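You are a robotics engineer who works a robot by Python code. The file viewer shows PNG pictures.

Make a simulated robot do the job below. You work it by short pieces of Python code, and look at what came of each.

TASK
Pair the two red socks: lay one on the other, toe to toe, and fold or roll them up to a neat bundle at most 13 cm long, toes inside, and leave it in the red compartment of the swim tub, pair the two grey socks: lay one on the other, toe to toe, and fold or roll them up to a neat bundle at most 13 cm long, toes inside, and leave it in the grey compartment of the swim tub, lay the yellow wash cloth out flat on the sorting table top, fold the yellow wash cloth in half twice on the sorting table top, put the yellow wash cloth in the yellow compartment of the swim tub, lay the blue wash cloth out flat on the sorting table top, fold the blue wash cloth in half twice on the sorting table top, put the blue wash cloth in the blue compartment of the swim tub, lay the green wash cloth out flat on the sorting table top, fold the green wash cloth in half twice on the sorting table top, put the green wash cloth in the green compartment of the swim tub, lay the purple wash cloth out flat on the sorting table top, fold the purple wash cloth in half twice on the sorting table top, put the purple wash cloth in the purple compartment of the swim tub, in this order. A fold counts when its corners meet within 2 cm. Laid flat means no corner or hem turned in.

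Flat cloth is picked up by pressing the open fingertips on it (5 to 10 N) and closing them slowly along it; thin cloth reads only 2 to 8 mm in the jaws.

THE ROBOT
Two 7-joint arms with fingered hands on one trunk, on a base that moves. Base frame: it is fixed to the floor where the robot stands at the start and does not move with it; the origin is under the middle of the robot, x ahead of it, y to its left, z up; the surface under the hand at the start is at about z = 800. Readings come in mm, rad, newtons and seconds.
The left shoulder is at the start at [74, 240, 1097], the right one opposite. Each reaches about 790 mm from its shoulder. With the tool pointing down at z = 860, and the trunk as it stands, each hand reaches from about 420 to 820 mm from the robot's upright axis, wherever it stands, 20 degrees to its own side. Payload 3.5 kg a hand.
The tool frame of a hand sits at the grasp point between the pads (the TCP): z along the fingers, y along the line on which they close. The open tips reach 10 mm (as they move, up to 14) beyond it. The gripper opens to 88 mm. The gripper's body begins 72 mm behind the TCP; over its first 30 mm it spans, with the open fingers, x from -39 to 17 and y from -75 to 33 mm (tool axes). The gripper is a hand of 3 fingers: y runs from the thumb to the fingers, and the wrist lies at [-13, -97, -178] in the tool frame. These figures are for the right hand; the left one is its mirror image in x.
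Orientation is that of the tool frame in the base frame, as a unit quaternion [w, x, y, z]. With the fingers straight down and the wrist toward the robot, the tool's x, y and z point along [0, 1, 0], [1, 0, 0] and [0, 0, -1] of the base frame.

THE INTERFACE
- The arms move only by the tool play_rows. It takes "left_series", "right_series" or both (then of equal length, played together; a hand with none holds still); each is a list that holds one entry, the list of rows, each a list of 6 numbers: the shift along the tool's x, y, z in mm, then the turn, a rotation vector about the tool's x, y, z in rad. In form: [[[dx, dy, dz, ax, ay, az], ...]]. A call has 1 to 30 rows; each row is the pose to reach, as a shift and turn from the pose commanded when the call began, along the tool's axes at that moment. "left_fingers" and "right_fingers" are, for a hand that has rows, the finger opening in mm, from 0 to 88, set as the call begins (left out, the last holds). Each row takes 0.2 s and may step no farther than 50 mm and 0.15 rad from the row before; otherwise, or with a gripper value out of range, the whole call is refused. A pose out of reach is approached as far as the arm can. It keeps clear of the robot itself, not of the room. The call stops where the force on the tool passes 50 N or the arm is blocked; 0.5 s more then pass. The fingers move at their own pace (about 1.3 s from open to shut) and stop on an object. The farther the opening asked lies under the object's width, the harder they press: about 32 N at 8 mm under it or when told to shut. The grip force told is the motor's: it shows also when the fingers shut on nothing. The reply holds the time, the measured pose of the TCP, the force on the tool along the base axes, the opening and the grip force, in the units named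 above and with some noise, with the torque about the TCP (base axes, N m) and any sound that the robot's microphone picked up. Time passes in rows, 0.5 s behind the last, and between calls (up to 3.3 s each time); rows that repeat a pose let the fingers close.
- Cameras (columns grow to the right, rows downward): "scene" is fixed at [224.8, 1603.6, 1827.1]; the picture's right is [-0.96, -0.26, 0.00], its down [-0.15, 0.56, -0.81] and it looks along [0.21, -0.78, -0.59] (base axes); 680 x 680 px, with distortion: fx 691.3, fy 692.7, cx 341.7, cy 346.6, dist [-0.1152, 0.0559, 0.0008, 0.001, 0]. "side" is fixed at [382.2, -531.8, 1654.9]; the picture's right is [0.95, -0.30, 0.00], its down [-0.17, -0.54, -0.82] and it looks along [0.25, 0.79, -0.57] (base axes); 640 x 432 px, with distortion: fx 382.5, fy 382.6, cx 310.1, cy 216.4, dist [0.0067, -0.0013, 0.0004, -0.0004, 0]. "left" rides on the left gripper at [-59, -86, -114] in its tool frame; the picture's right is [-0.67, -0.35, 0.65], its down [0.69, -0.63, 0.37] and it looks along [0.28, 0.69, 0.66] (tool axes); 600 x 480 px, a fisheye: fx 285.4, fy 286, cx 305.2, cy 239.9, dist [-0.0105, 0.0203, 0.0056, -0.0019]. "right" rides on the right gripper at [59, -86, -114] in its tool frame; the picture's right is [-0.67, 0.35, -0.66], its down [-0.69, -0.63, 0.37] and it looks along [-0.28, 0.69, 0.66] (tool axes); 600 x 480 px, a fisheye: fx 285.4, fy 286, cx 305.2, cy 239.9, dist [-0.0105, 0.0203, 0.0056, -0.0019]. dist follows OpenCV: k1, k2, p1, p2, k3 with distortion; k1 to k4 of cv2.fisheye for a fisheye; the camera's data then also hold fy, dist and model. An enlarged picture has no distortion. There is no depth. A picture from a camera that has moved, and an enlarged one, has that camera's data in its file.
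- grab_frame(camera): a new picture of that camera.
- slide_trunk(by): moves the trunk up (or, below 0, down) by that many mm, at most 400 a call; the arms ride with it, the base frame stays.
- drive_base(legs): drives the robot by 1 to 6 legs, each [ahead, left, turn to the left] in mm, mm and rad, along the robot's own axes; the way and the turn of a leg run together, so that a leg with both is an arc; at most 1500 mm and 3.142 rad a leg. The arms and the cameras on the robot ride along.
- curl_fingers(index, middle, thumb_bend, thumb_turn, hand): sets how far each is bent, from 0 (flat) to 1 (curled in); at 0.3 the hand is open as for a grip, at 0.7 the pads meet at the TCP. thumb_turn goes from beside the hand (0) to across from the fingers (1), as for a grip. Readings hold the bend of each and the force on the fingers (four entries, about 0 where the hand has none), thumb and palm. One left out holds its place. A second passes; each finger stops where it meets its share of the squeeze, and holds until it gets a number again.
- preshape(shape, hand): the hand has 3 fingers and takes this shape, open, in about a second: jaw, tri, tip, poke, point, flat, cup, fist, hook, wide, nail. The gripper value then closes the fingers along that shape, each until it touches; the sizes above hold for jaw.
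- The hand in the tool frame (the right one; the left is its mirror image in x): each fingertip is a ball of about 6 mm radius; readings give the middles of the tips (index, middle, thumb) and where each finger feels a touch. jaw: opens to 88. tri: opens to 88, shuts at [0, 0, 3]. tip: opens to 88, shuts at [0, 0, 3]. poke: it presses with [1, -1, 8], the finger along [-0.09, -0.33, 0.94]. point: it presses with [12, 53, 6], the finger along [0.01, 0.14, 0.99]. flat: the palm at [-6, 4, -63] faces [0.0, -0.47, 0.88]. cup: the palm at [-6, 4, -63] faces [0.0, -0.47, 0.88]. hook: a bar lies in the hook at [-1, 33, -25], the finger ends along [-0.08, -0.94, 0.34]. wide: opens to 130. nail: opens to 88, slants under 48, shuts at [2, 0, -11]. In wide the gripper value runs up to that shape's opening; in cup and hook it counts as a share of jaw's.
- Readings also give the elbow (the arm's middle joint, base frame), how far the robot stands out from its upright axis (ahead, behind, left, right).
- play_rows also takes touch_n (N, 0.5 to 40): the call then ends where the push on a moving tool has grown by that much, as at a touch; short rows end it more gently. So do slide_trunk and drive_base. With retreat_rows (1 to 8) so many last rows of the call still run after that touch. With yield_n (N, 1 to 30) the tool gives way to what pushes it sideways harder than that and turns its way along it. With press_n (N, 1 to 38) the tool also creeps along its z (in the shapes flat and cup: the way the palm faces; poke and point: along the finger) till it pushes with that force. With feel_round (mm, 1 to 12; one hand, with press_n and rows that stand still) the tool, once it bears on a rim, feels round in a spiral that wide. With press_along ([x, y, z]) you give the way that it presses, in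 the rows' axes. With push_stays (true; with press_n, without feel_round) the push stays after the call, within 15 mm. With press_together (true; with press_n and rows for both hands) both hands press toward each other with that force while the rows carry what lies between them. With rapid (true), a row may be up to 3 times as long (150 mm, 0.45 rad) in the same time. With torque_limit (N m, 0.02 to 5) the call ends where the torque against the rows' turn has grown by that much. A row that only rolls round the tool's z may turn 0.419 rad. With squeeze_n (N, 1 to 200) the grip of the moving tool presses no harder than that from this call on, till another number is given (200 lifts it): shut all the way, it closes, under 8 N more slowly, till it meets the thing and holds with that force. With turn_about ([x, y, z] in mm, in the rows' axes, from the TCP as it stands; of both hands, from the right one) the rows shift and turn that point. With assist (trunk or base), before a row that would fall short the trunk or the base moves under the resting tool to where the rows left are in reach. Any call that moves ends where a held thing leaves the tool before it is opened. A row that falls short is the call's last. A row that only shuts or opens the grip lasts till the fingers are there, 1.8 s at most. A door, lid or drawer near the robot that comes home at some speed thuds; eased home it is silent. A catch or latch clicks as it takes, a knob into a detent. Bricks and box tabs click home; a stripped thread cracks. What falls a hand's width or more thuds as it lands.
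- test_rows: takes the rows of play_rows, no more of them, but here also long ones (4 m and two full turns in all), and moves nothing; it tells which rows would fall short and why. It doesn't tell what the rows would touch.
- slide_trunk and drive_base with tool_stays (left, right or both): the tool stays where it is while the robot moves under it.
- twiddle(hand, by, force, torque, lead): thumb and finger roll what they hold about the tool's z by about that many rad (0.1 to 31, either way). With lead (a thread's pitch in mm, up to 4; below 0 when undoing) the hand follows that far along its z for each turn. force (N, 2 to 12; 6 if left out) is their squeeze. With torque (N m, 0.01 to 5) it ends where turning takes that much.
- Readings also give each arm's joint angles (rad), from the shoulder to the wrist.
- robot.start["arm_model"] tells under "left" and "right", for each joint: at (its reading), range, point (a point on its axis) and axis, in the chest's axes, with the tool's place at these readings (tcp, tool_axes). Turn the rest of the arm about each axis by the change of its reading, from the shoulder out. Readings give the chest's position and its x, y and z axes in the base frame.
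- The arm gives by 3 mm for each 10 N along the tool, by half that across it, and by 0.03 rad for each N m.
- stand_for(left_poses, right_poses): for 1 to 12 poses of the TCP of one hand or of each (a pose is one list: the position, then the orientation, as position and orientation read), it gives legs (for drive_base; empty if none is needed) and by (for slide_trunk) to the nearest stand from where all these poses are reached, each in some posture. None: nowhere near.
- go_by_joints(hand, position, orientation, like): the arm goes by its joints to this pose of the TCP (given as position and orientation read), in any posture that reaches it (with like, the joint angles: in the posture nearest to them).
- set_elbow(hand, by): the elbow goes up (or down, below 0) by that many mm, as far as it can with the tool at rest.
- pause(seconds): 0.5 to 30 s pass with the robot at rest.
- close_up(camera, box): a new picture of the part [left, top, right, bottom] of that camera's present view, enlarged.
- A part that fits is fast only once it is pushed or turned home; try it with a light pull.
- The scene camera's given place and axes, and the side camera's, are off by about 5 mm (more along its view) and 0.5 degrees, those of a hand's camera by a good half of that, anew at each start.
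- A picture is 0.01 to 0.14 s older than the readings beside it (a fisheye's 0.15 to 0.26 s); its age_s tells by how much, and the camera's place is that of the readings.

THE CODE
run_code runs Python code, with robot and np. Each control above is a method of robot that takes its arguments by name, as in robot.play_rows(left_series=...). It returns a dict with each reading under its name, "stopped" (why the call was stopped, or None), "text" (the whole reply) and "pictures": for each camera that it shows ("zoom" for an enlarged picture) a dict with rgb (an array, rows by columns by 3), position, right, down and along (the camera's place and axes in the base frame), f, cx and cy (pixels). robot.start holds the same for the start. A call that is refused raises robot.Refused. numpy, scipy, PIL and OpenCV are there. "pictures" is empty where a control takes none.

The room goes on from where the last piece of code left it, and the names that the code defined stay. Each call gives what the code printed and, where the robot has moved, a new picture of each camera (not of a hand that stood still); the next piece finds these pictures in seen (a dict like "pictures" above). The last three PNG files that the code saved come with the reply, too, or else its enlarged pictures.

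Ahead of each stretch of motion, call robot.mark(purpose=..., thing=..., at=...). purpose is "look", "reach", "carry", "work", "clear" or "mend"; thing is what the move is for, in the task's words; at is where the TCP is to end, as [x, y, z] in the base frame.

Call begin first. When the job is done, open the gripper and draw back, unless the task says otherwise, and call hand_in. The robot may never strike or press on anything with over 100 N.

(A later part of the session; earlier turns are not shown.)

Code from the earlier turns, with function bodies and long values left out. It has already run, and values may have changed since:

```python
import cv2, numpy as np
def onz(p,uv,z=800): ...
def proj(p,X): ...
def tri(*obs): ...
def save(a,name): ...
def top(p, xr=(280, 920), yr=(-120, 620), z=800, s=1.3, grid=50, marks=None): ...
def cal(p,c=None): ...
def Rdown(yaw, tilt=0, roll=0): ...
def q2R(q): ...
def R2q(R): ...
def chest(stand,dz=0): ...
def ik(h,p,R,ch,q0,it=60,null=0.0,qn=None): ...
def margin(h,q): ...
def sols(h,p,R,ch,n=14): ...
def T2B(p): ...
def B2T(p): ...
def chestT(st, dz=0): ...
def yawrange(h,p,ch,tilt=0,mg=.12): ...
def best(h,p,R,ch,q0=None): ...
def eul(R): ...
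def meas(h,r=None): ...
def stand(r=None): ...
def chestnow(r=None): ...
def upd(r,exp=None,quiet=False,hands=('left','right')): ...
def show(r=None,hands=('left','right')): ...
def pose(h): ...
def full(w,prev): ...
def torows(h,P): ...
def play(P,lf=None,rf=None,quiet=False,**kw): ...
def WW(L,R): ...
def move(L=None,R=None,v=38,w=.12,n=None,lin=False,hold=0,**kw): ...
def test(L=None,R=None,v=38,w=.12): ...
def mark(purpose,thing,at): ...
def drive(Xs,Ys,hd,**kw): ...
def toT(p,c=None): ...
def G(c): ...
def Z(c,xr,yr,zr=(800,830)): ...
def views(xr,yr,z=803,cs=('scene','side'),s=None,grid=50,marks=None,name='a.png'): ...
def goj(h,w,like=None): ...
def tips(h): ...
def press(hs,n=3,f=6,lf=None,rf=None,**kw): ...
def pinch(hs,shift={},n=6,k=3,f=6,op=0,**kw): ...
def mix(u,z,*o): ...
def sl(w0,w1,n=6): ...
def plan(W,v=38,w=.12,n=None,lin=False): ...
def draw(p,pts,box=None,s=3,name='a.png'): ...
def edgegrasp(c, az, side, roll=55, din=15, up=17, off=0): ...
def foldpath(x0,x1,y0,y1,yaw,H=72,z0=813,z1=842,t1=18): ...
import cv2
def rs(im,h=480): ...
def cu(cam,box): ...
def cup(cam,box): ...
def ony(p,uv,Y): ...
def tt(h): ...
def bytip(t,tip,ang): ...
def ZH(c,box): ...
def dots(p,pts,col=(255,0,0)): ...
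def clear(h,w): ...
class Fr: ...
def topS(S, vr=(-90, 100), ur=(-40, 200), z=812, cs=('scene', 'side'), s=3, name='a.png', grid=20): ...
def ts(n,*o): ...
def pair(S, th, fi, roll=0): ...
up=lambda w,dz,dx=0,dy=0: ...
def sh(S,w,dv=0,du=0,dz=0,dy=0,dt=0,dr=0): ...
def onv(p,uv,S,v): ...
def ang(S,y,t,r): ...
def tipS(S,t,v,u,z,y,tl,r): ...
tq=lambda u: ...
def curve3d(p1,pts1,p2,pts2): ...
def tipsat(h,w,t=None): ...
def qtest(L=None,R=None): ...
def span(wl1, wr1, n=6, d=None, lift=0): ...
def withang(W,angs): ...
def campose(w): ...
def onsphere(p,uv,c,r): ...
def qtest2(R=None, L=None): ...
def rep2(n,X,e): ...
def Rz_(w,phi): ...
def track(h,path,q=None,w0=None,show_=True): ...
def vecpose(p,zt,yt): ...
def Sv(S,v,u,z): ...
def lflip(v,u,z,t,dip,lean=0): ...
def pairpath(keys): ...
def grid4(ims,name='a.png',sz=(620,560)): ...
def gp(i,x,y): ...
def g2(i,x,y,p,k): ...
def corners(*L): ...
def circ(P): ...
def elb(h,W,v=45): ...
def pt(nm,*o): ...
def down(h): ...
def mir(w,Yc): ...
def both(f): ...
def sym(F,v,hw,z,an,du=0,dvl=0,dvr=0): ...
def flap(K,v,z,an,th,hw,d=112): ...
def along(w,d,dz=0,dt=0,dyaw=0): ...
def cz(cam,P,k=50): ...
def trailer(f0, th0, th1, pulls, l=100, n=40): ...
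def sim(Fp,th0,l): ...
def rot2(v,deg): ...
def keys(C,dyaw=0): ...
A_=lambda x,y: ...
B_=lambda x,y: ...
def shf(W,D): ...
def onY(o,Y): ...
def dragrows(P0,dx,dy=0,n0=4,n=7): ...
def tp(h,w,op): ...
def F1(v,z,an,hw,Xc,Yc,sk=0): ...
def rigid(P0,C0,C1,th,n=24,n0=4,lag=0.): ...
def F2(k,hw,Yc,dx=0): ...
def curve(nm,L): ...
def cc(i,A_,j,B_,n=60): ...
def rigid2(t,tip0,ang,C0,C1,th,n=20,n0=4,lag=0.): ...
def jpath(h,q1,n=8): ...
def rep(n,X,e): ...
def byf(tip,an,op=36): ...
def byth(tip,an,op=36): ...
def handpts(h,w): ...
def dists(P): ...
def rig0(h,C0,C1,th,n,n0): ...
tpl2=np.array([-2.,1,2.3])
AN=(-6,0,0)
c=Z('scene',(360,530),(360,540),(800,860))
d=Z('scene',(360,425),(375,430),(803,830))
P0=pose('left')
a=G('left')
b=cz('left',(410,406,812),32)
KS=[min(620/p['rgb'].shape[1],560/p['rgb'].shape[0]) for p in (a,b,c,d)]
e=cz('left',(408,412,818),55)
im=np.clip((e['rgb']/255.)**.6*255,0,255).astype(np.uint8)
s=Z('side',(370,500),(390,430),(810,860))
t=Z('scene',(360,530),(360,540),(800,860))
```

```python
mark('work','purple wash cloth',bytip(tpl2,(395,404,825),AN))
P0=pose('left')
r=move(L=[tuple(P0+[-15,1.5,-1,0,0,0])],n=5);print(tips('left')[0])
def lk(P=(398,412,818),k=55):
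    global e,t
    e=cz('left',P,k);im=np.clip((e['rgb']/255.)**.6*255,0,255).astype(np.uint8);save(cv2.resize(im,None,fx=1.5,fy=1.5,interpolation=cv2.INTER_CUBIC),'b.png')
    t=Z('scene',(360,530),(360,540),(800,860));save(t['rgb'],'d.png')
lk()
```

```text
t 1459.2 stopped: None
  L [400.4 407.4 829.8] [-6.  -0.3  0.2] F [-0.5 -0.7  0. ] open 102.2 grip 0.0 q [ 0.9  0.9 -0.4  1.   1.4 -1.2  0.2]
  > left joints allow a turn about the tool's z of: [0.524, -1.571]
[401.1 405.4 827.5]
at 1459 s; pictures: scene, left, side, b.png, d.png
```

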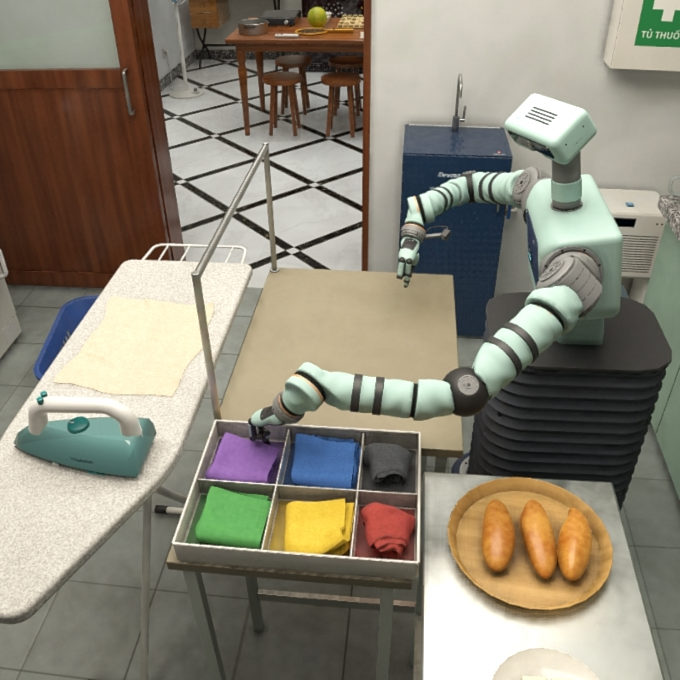

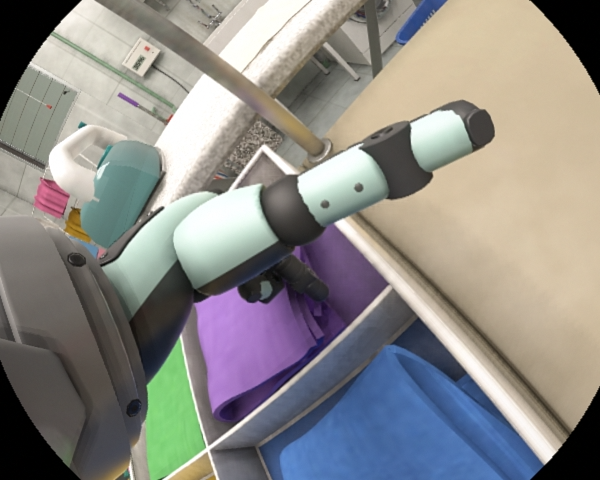

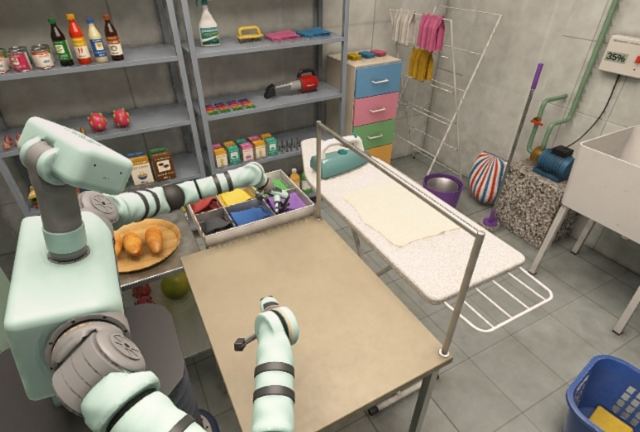

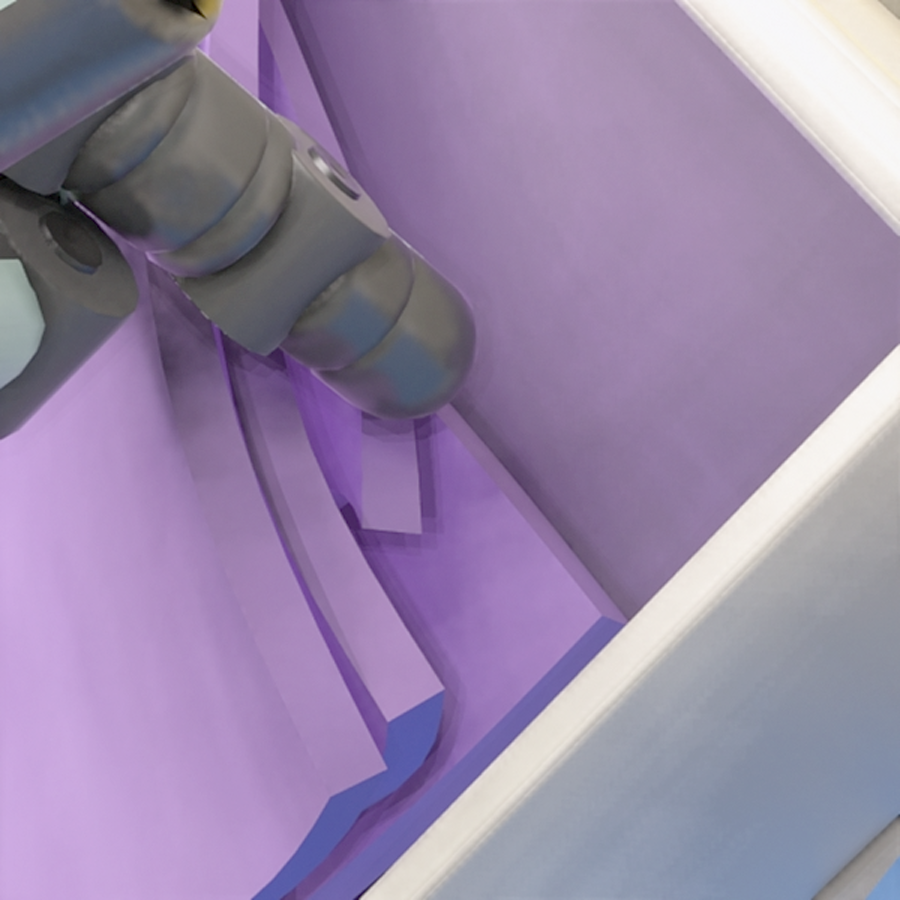

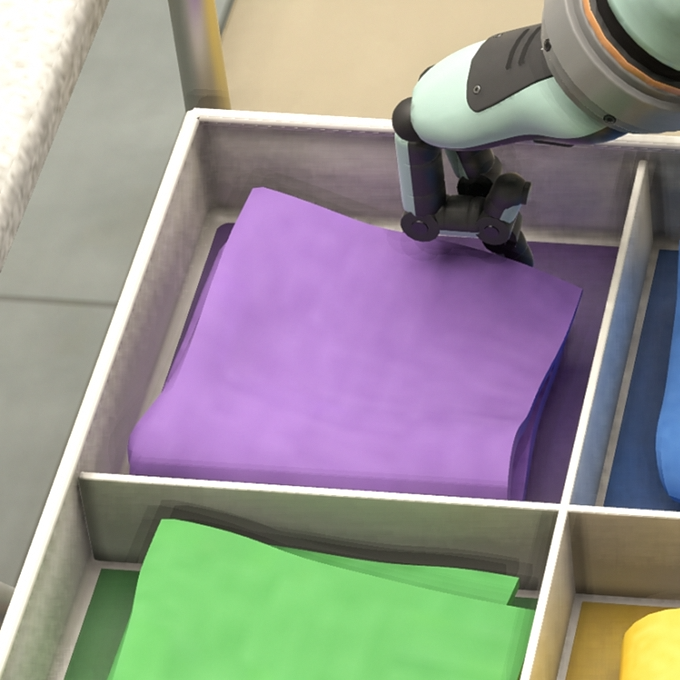

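```python
print('T1',onz(e,np.array((608,617))/1.5,807.5),'T2',onz(e,np.array((390,532))/1.5,822));pt('T4',(e,np.array((328,800))/1.5),(t,(582,290)))
P0=pose('left')
r=move(L=[tuple(P0+[-18,-1,-1,0,0,0])],n=6);print(tips('left')[0])
lk((385,412,818))
```

```text
T1 [383.2 413.6 807.5] T2 [392.  418.1 822. ]
T4 [375. 427. 832.] [0.1, 0.1]
t 1460.8 stopped: None
  L [382.5 407.  826.8] [-6.  -0.3  0.2] F [0.9 0.4 1.3] open 102.2 grip 0.1 q [ 0.9  0.9 -0.4  1.1  1.4 -1.2  0.3]
  > left joints allow a turn about the tool's z of: [0.698, -1.745]
[383.3 404.9 824.5]
at 1461 s; pictures: scene, left, side, b.png, d.png
```

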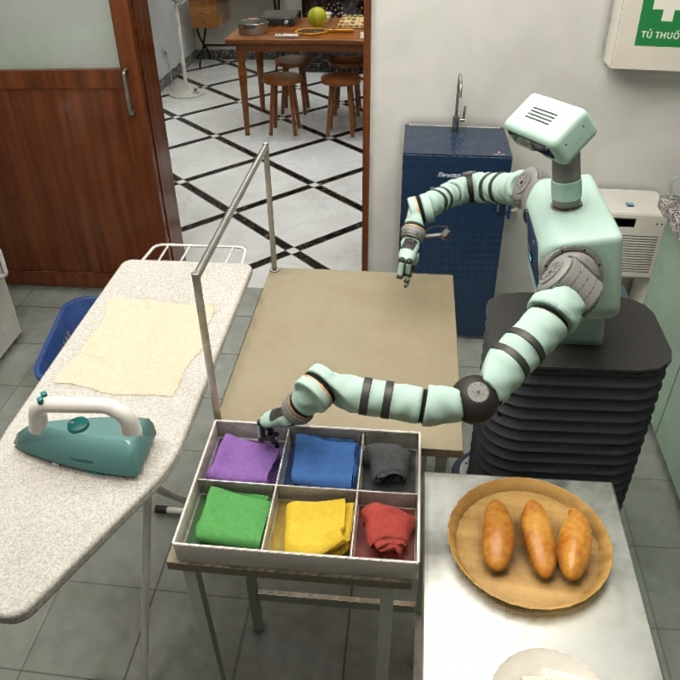

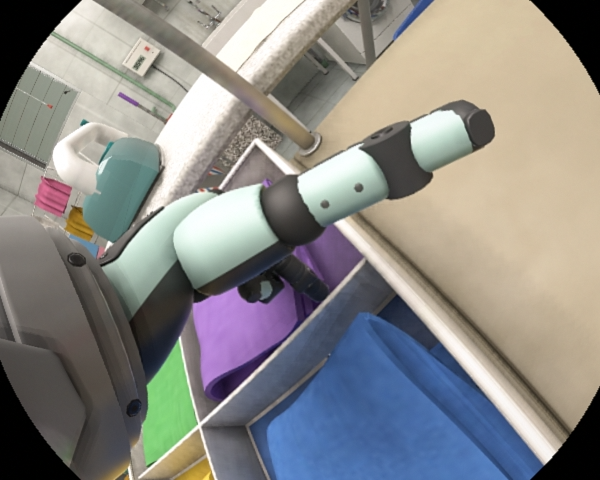

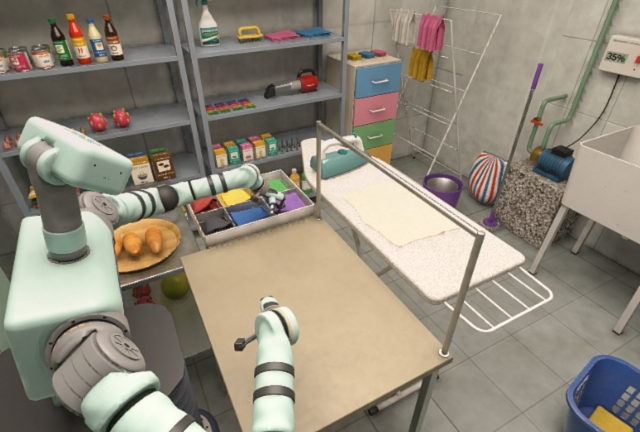

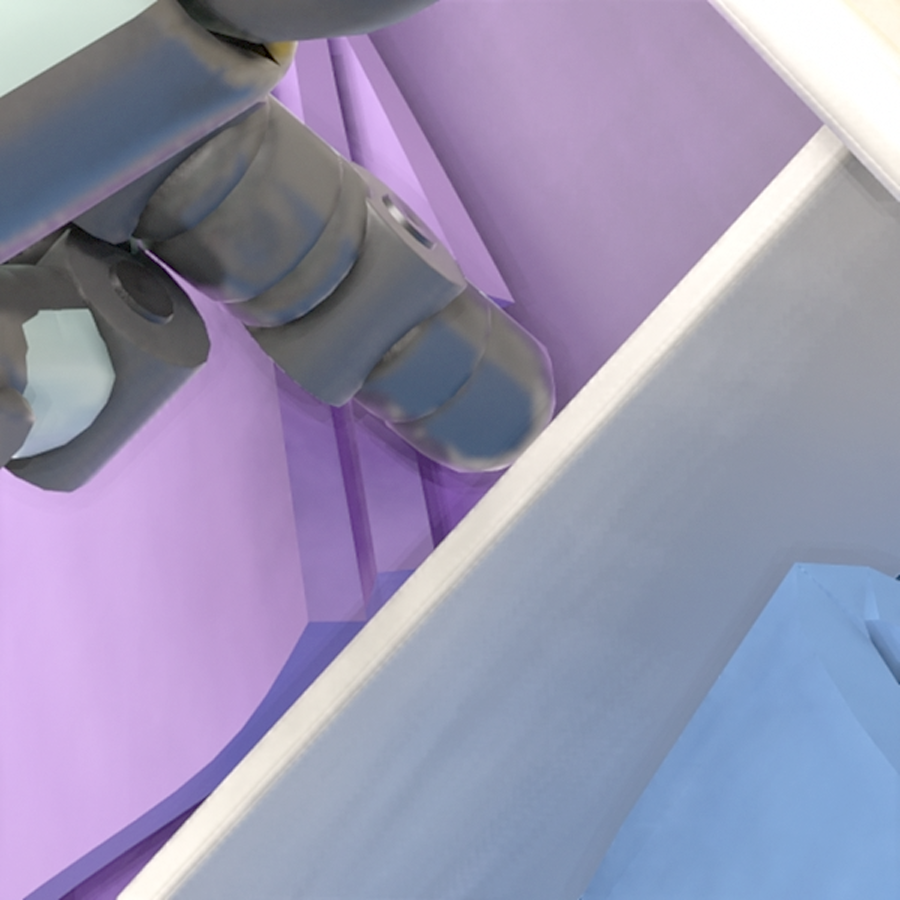

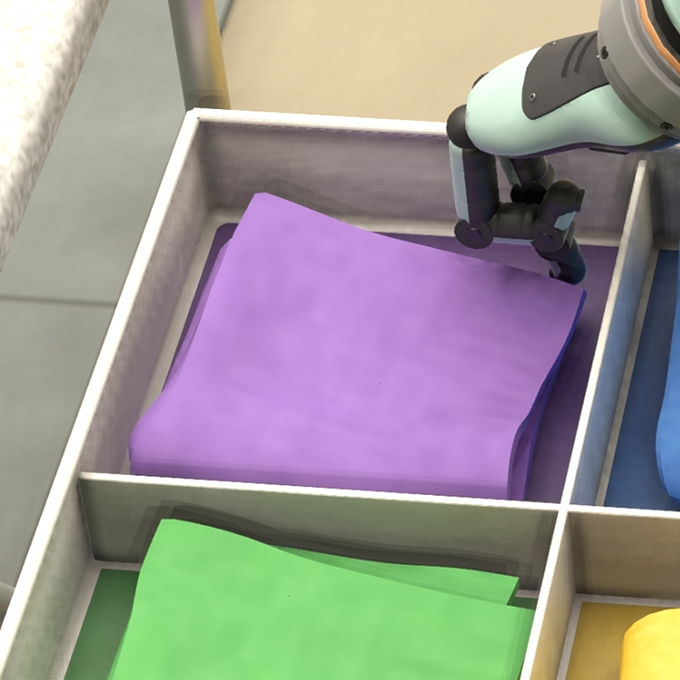

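```python
print('T2',onz(e,np.array((513,303))/1.5,806))
mark('mend','purple wash cloth',bytip(tpl2,(425,412,845),AN))
r=move(L=[bytip(tpl2,(384,397,824),AN),bytip(tpl2,(398,396,836),AN),bytip(tpl2,(428,408,846),(-2,0,0))],v=12,w=.08);print(tips('left')[0])
a=G('left');b=cz('left',(390,412,812),40);c=Z('scene',(360,530),(360,540),(800,860));d=Z('scene',(360,425),(385,440),(803,830))
grid4([a,b,c,d]);KS=[min(620/p['rgb'].shape[1],560/p['rgb'].shape[0]) for p in (a,b,c,d)]
```

```text
T2 [398.1 406.4 806. ]
t 1461.9 stopped: stopped in row 4 (left hand): the held thing left the tool; the commanded pose is now the measured one
  L [385.7 399.3 830. ] [-6.  -0.3  0.2] F [-0.1 -0.5  0.6] open 102.2 grip 0.0 q [ 0.9  0.9 -0.4  1.1  1.4 -1.2  0.3]
  > left joints allow a turn about the tool's z of: [0.698, -1.745] | stopped in row 4 (left hand): the held thing left the tool; the commanded pose is now the measured one
[386.5 397.2 827.7]
k 1.033 (480, 600, 3)
k 0.933 (600, 600, 3)
k 0.824 (680, 680, 3)
k 0.824 (680, 680, 3)
at 1462 s; pictures: scene, left, side, a.png
```

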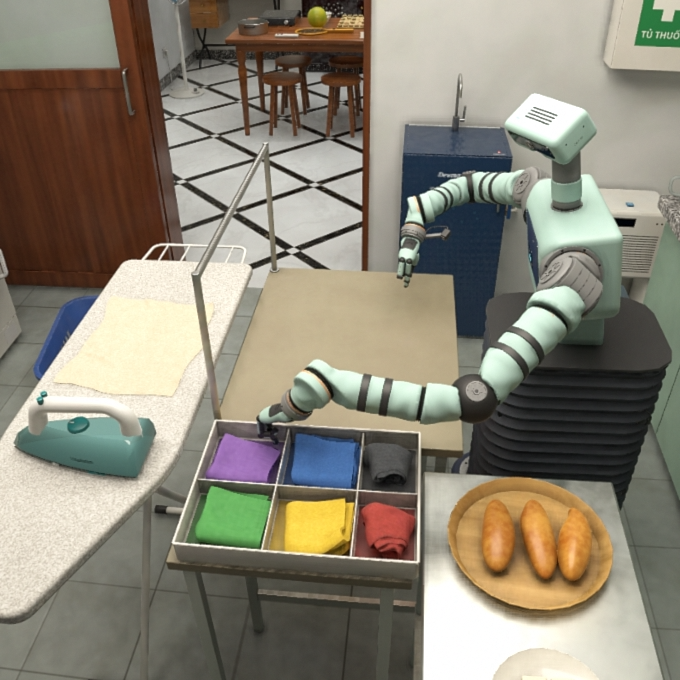

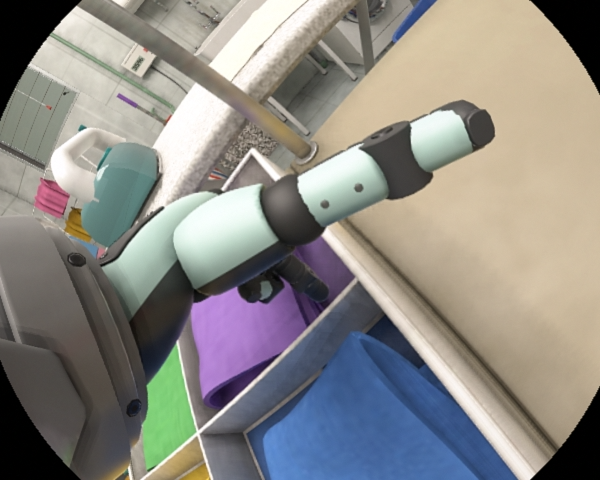

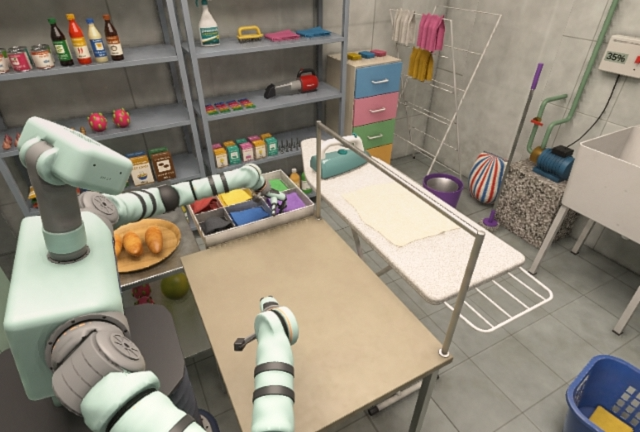

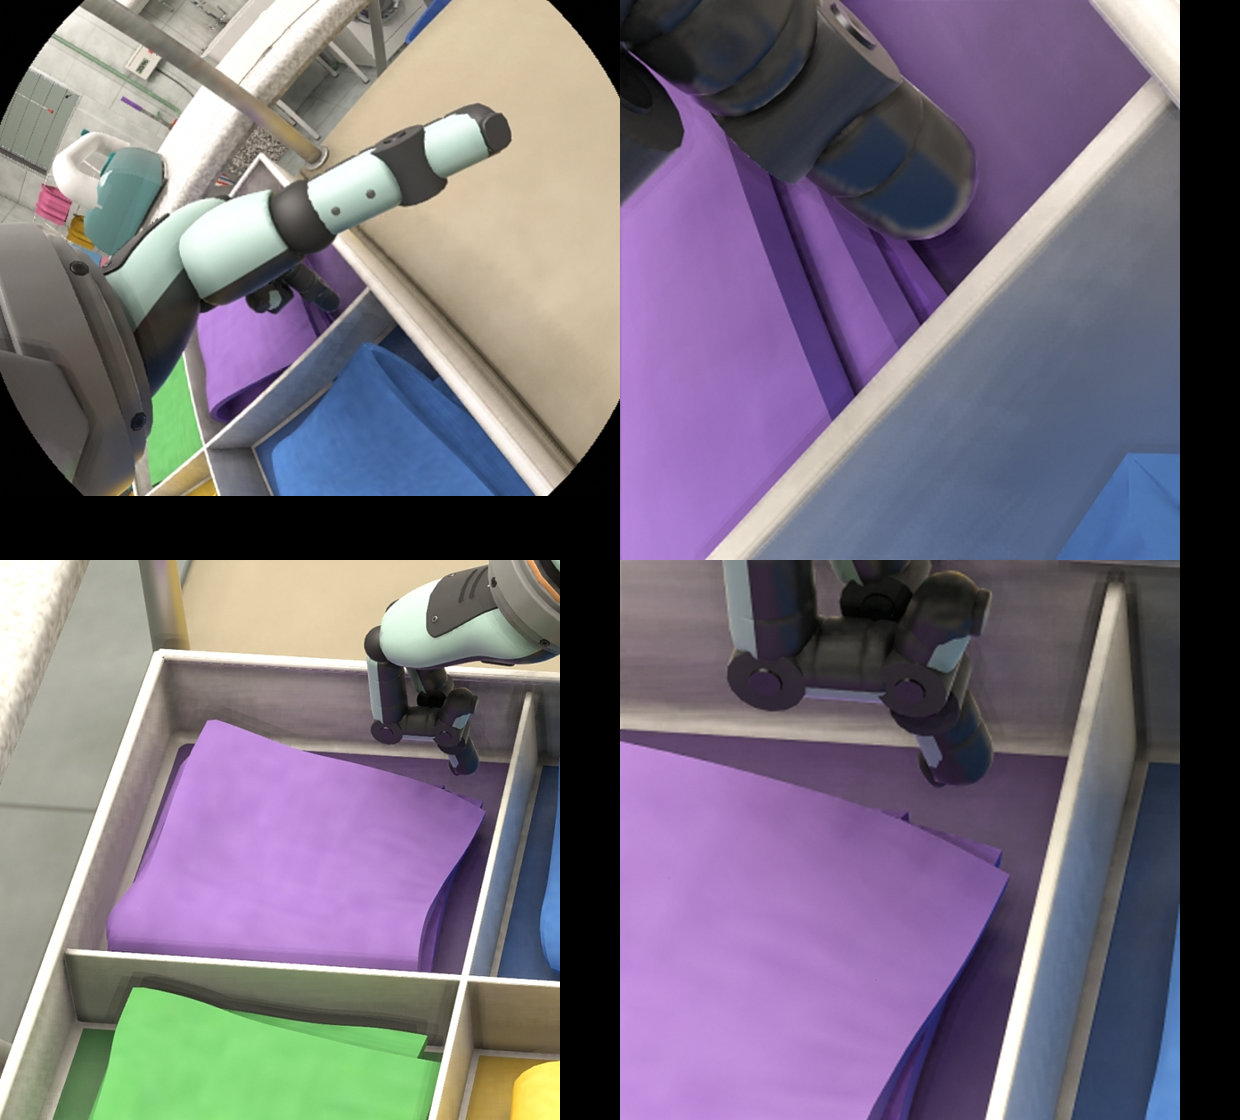

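```python
r=move(L=[bytip(tpl2,(400,400,842),AN),bytip(tpl2,(428,412,850),(-2,0,0))],v=14,w=.08);print(tips('left')[0])
a=G('left');b=cz('left',(390,415,812),36);c=Z('scene',(360,530),(360,540),(800,860));d=Z('scene',(360,425),(385,440),(803,830))
grid4([a,b,c,d]);KS=[min(620/p['rgb'].shape[1],560/p['rgb'].shape[0]) for p in (a,b,c,d)]
```

```text
t 1463.6 stopped: None
  L [427.9 414.6 851.2] [-2.1 -0.2  0. ] F [0.4 0.8 0. ] open 102.6 grip 0.2 q [ 1.1  0.9 -0.4  0.8  1.3 -1.2  0.2]
  > left joints allow a turn about the tool's z of: [0.349, -1.222]
[428.9 412.6 848.9]
k 1.033 (480, 600, 3)
k 0.933 (600, 600, 3)
k 0.824 (680, 680, 3)
k 0.824 (680, 680, 3)
at 1464 s; pictures: scene, left, side, a.png
```

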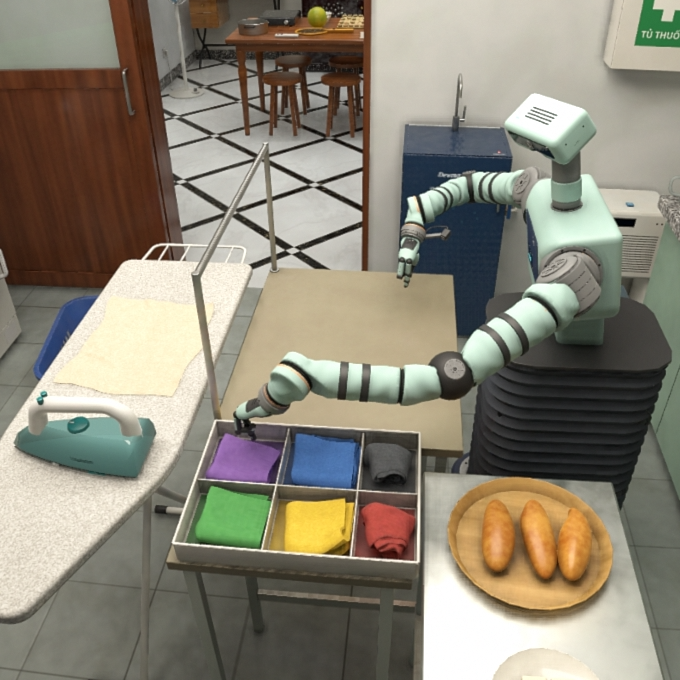

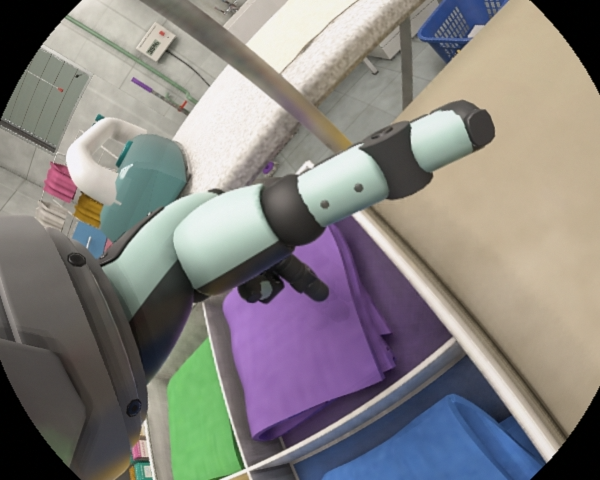

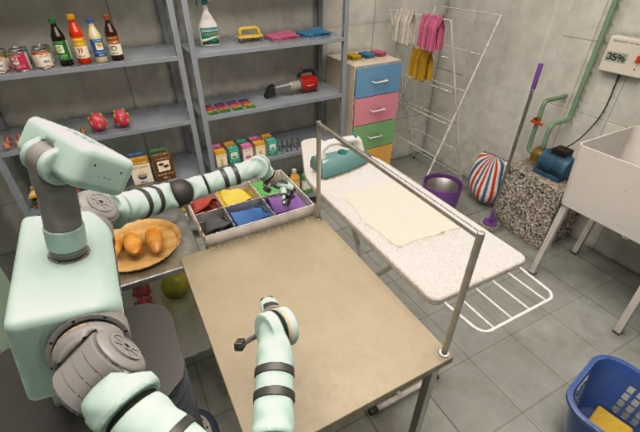

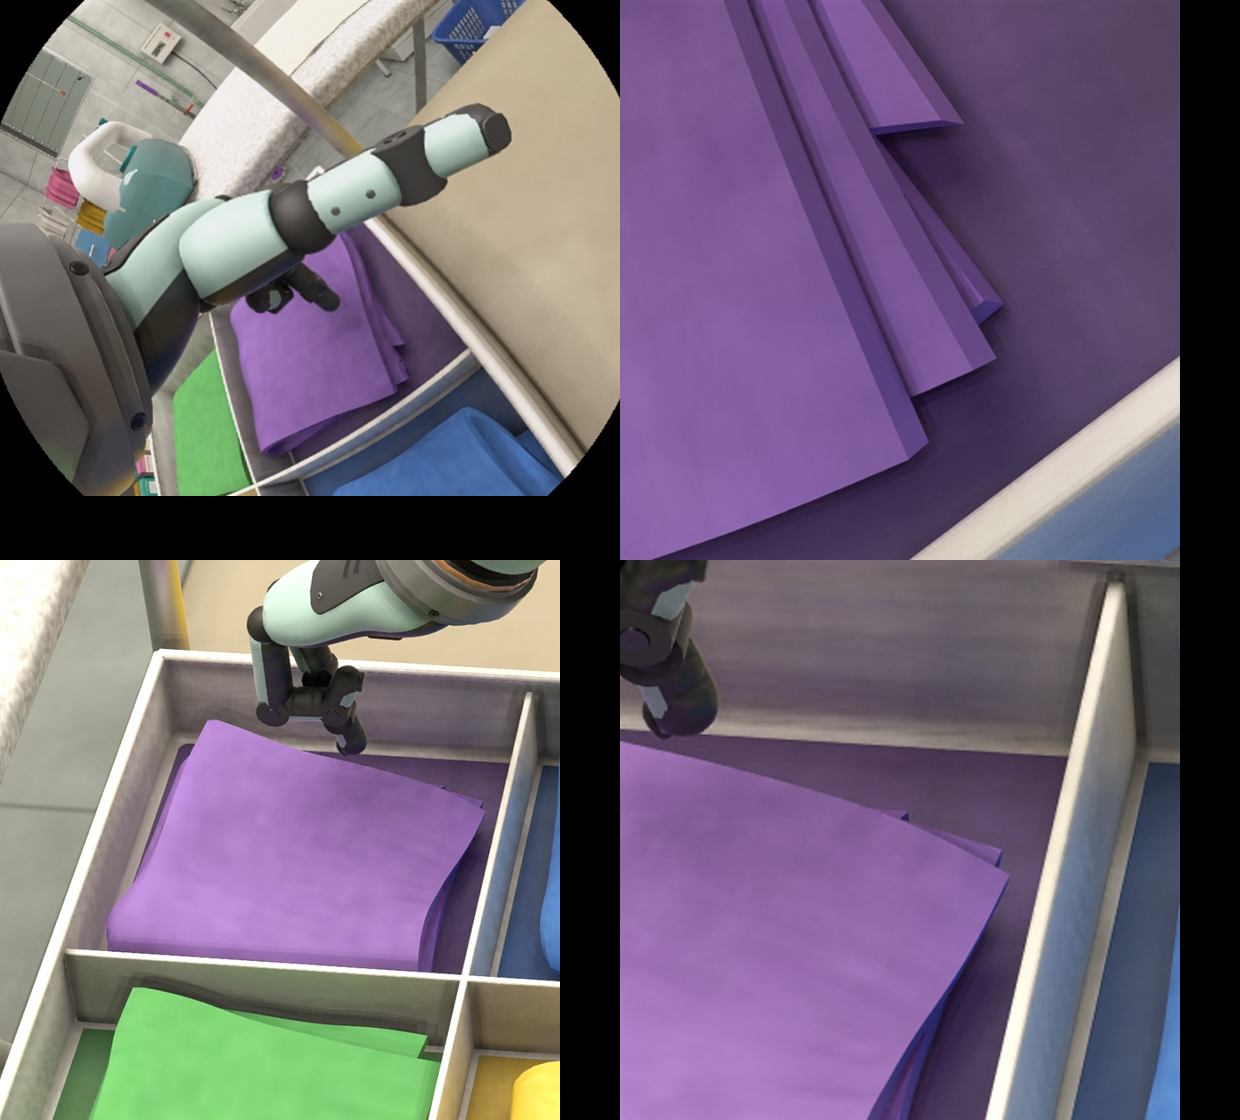

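```python
T4=pt('T4',gp(1,910,458),gp(3,1009,875));T3=pt('T3',gp(1,975,371),gp(3,1002,850));T2=pt('T2',gp(1,941,121),gp(3,908,813));T1=onz(*gp(1,984,301),807.5);print(T1)
dists([T1,T2,T3,T4])
save(top(b,(365,420),(392,440),811,14,5),'c.png')
save(top(c,(355,525),(365,535),822,4.5,20),'d.png')
```

```text
T4 [375. 420. 818.] [0.1, 0.1]
T3 [377. 412. 816.] [0.1, 0.1]
T2 [395. 402. 813.] [0.3, 0.3]
[383.4 410.4 807.5]
{'12': (15, 14), '13': (10, 6), '14': (17, 13), '23': (20, 20), '24': (28, 27), '34': (9, 9)}
at 1464 s; pictures: c.png, d.png
```

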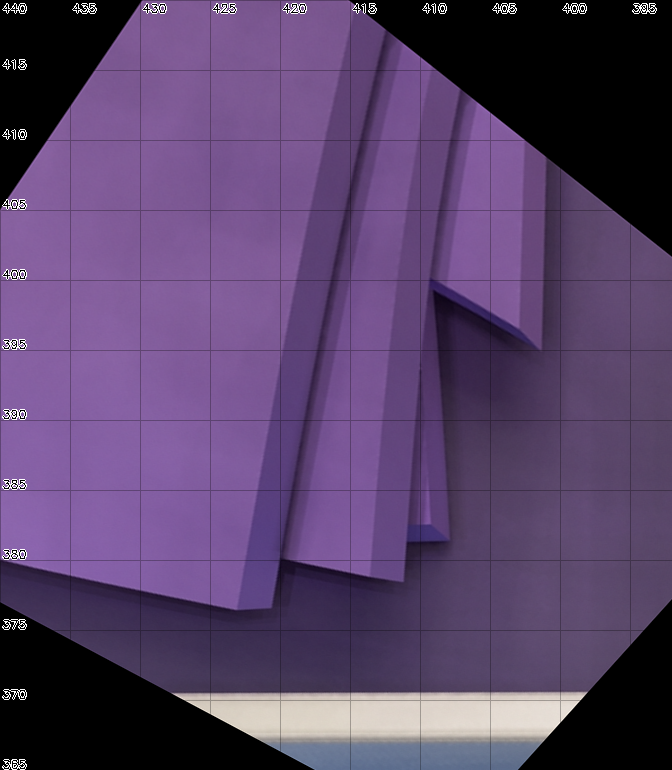

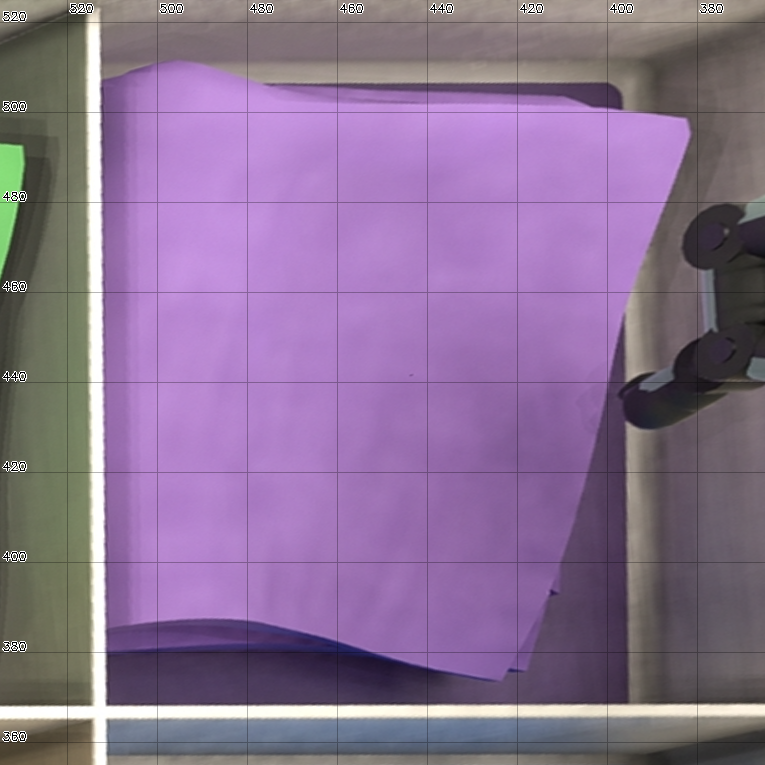

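```python
e=cz('left',(388,475,825),60);s=Z('side',(365,420),(410,530),(803,845));t=Z('scene',(365,420),(430,530),(803,845))
a,b,c,d=G('left'),e,t,s
grid4([a,b,c,d]);KS=[min(620/p['rgb'].shape[1],560/p['rgb'].shape[0]) for p in (a,b,c,d)]
```

```text
k 1.033 (480, 600, 3)
k 0.933 (600, 600, 3)
k 0.824 (680, 680, 3)
k 0.969 (435, 640, 3)
at 1464 s; pictures: a.png
```

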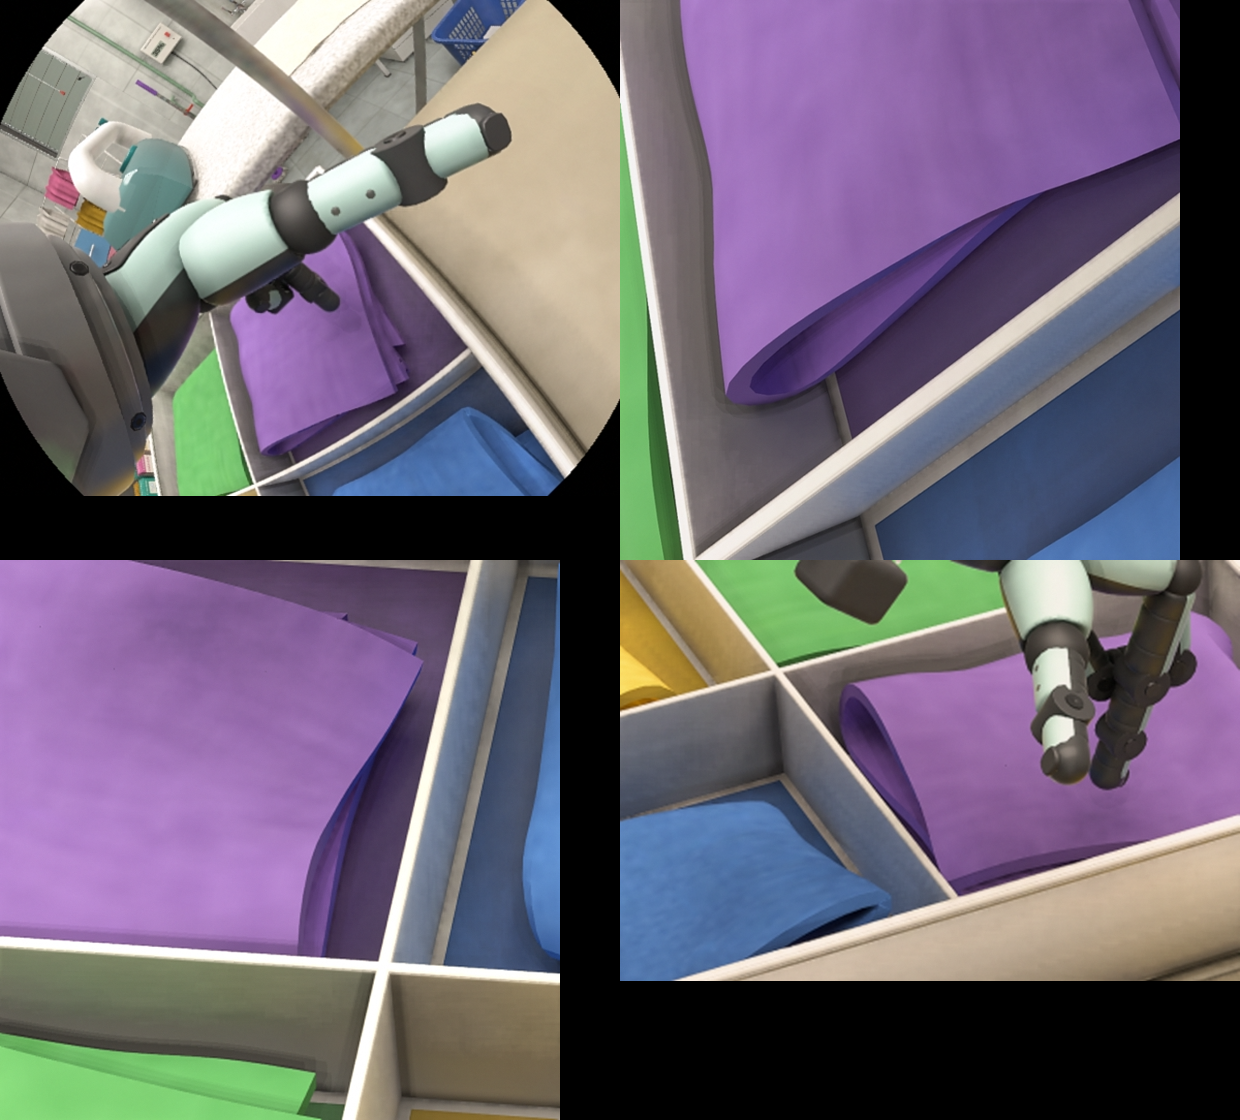

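```python
edge_d=np.array([(850,686),(862,688),(876,705),(893,740),(910,780),(925,820),(935,850),(940,875)],float)
from scipy.interpolate import interp1d
dd=interp1d(np.arange(len(edge_d)),edge_d,axis=0)(np.linspace(0,len(edge_d)-1,120))
for ub in [(728,385),(760,352),(820,312),(880,276),(950,237),(1030,198),(1100,168)]:
    R_=[tri(gp(1,*ub),gp(3,*u)) for u in dd];i=np.argmin([np.sum(x[1])+0 for x in R_]);print(ub,R_[i][0].round(1),R_[i][1])
```

```text
(728, 385) [386.6 526.3 827. ] [0.1, 0.1]
(760, 352) [383.1 501.9 839.3] [0.1, 0.1]
(820, 312) [381.2 483.5 841.4] [0.1, 0.1]
(880, 276) [381.5 473.8 835.7] [0.1, 0.1]
(950, 237) [382.2 464.  827. ] [0.0, 0.0]
(1030, 198) [381.3 450.7 819.4] [0.0, 0.0]
(1100, 168) [377.5 434.6 821.6] [0.2, 0.2]
at 1464 s; pictures: none, as the robot has not moved
```

```python
AN=(-2,2,0)
mark('work','purple wash cloth',bytip(tpl2,(405,468,833),AN))
r=move(L=[bytip(tpl2,(408,460,860),AN),bytip(tpl2,(395,484,853),AN),bytip(tpl2,(395,484,839),AN)],v=16,w=.08,quiet=True)
r=move(L=[bytip(tpl2,(398,479,835.5),AN),bytip(tpl2,(404,469,833),AN)],n=6);print(tips('left')[0])
a=G('left');b=cz('left',(388,415,812),50);c=Z('scene',(360,530),(360,540),(800,860));d=Z('scene',(360,425),(385,440),(803,830))
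grid4([a,b,c,d]);KS=[min(620/p['rgb'].shape[1],560/p['rgb'].shape[0]) for p in (a,b,c,d)]
```

```text
t 1466.9 stopped: None
  L [402.8 471.4 836. ] [-2.2  1.9 -0.1] F [ 0.4 -0.5  0.9] open 102.6 grip 0.0 q [ 1.   0.9 -0.3  0.8  1.4 -1.1  0. ]
  > left joints allow a turn about the tool's z of: [0.349, -1.396]
[403.8 469.4 833.7]
k 1.033 (480, 600, 3)
k 0.933 (600, 600, 3)
k 0.824 (680, 680, 3)
k 0.824 (680, 680, 3)
at 1467 s; pictures: scene, left, side, a.png
```

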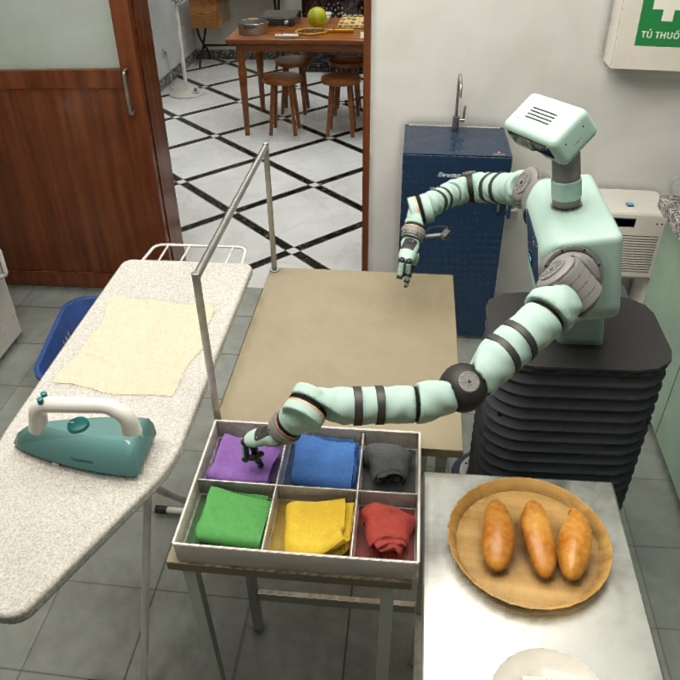

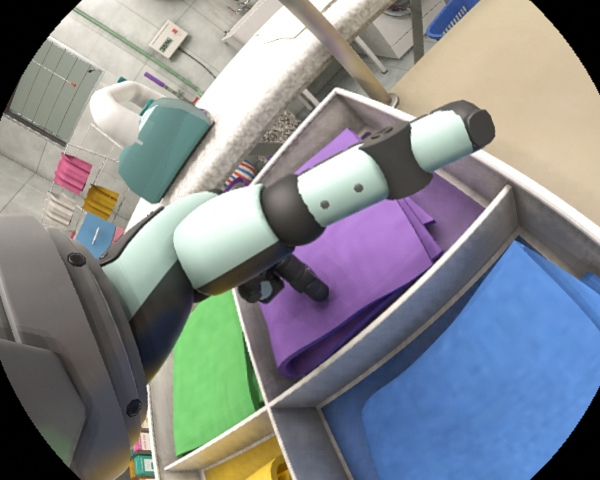

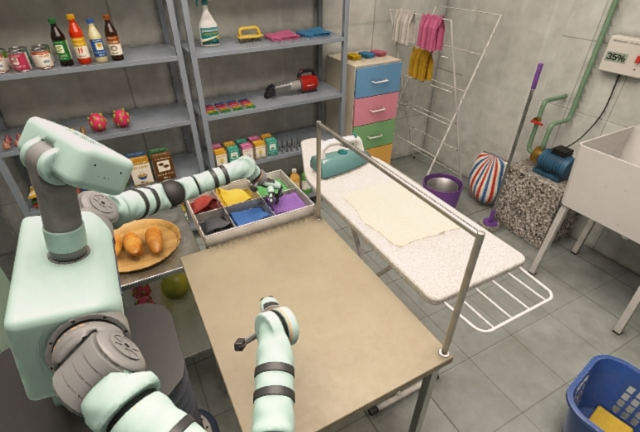

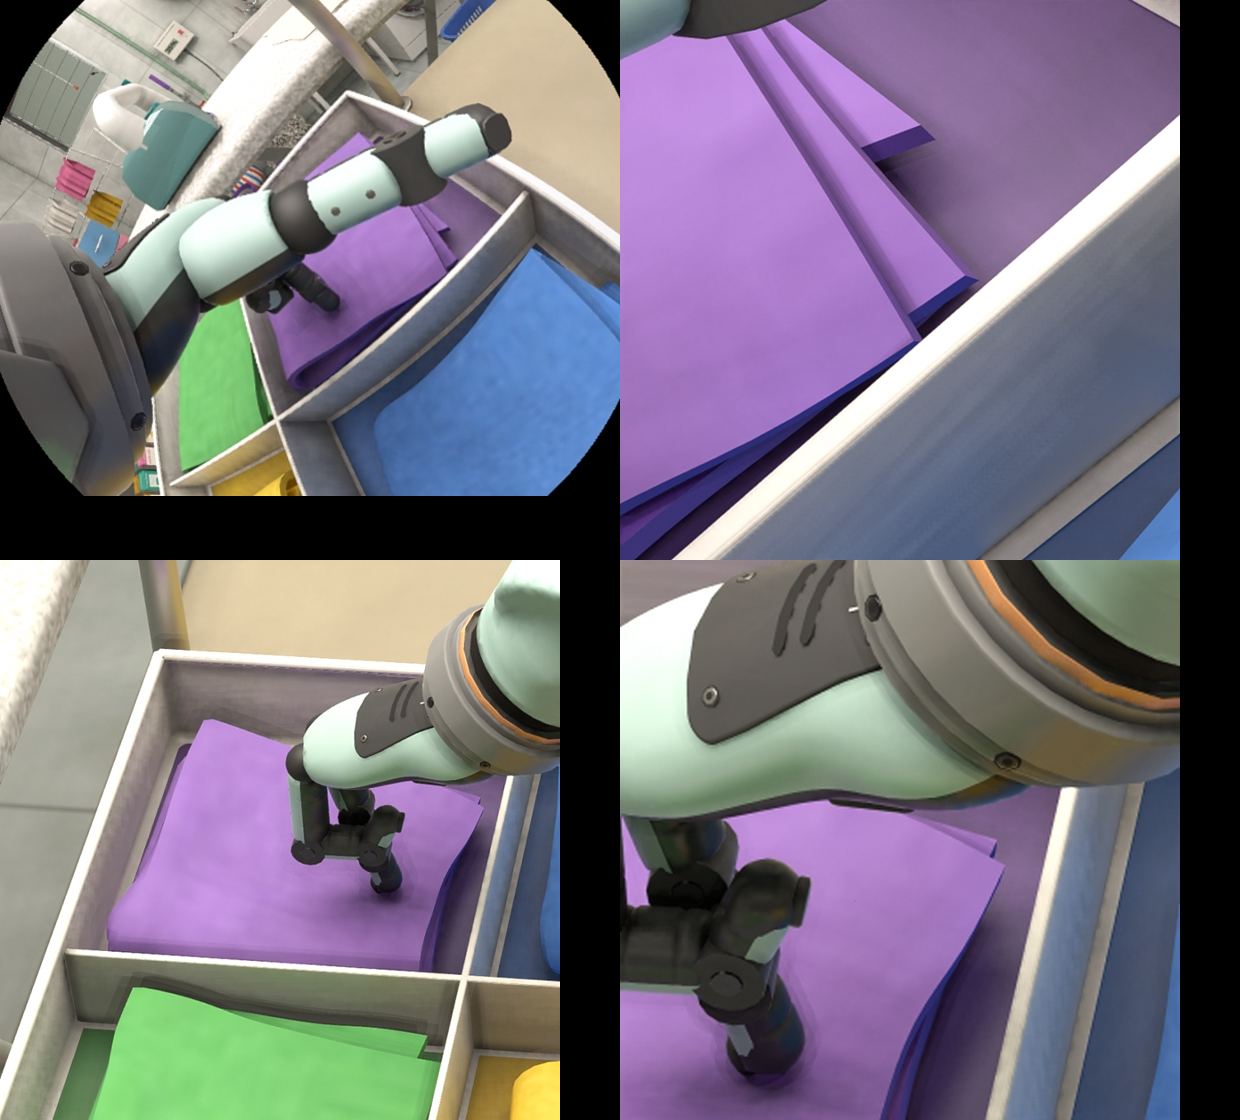

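```python
P0=pose('left')
r=move(L=[tuple(P0+[0.5,-1,-3.5,0,0,0]),tuple(P0+[7,-10,-4,0,0,0])],n=7);print(tips('left')[0])
a=G('left');b=cz('left',(388,412,812),50);c=Z('scene',(360,530),(360,540),(800,860));d=Z('scene',(360,425),(385,440),(803,830))
grid4([a,b,c,d]);KS=[min(620/p['rgb'].shape[1],560/p['rgb'].shape[0]) for p in (a,b,c,d)]
```

```text
t 1468.6 stopped: None
  L [410.  461.5 829.5] [-2.2  1.9 -0.1] F [ 0.2 -1.   1.1] open 102.2 grip 0.0 q [ 1.   0.9 -0.3  0.8  1.4 -1.1  0. ]
  > left joints allow a turn about the tool's z of: [0.175, -1.396]
[411.  459.4 827.2]
k 1.033 (480, 600, 3)
k 0.933 (600, 600, 3)
k 0.824 (680, 680, 3)
k 0.824 (680, 680, 3)
at 1469 s; pictures: scene, left, side, a.png
```

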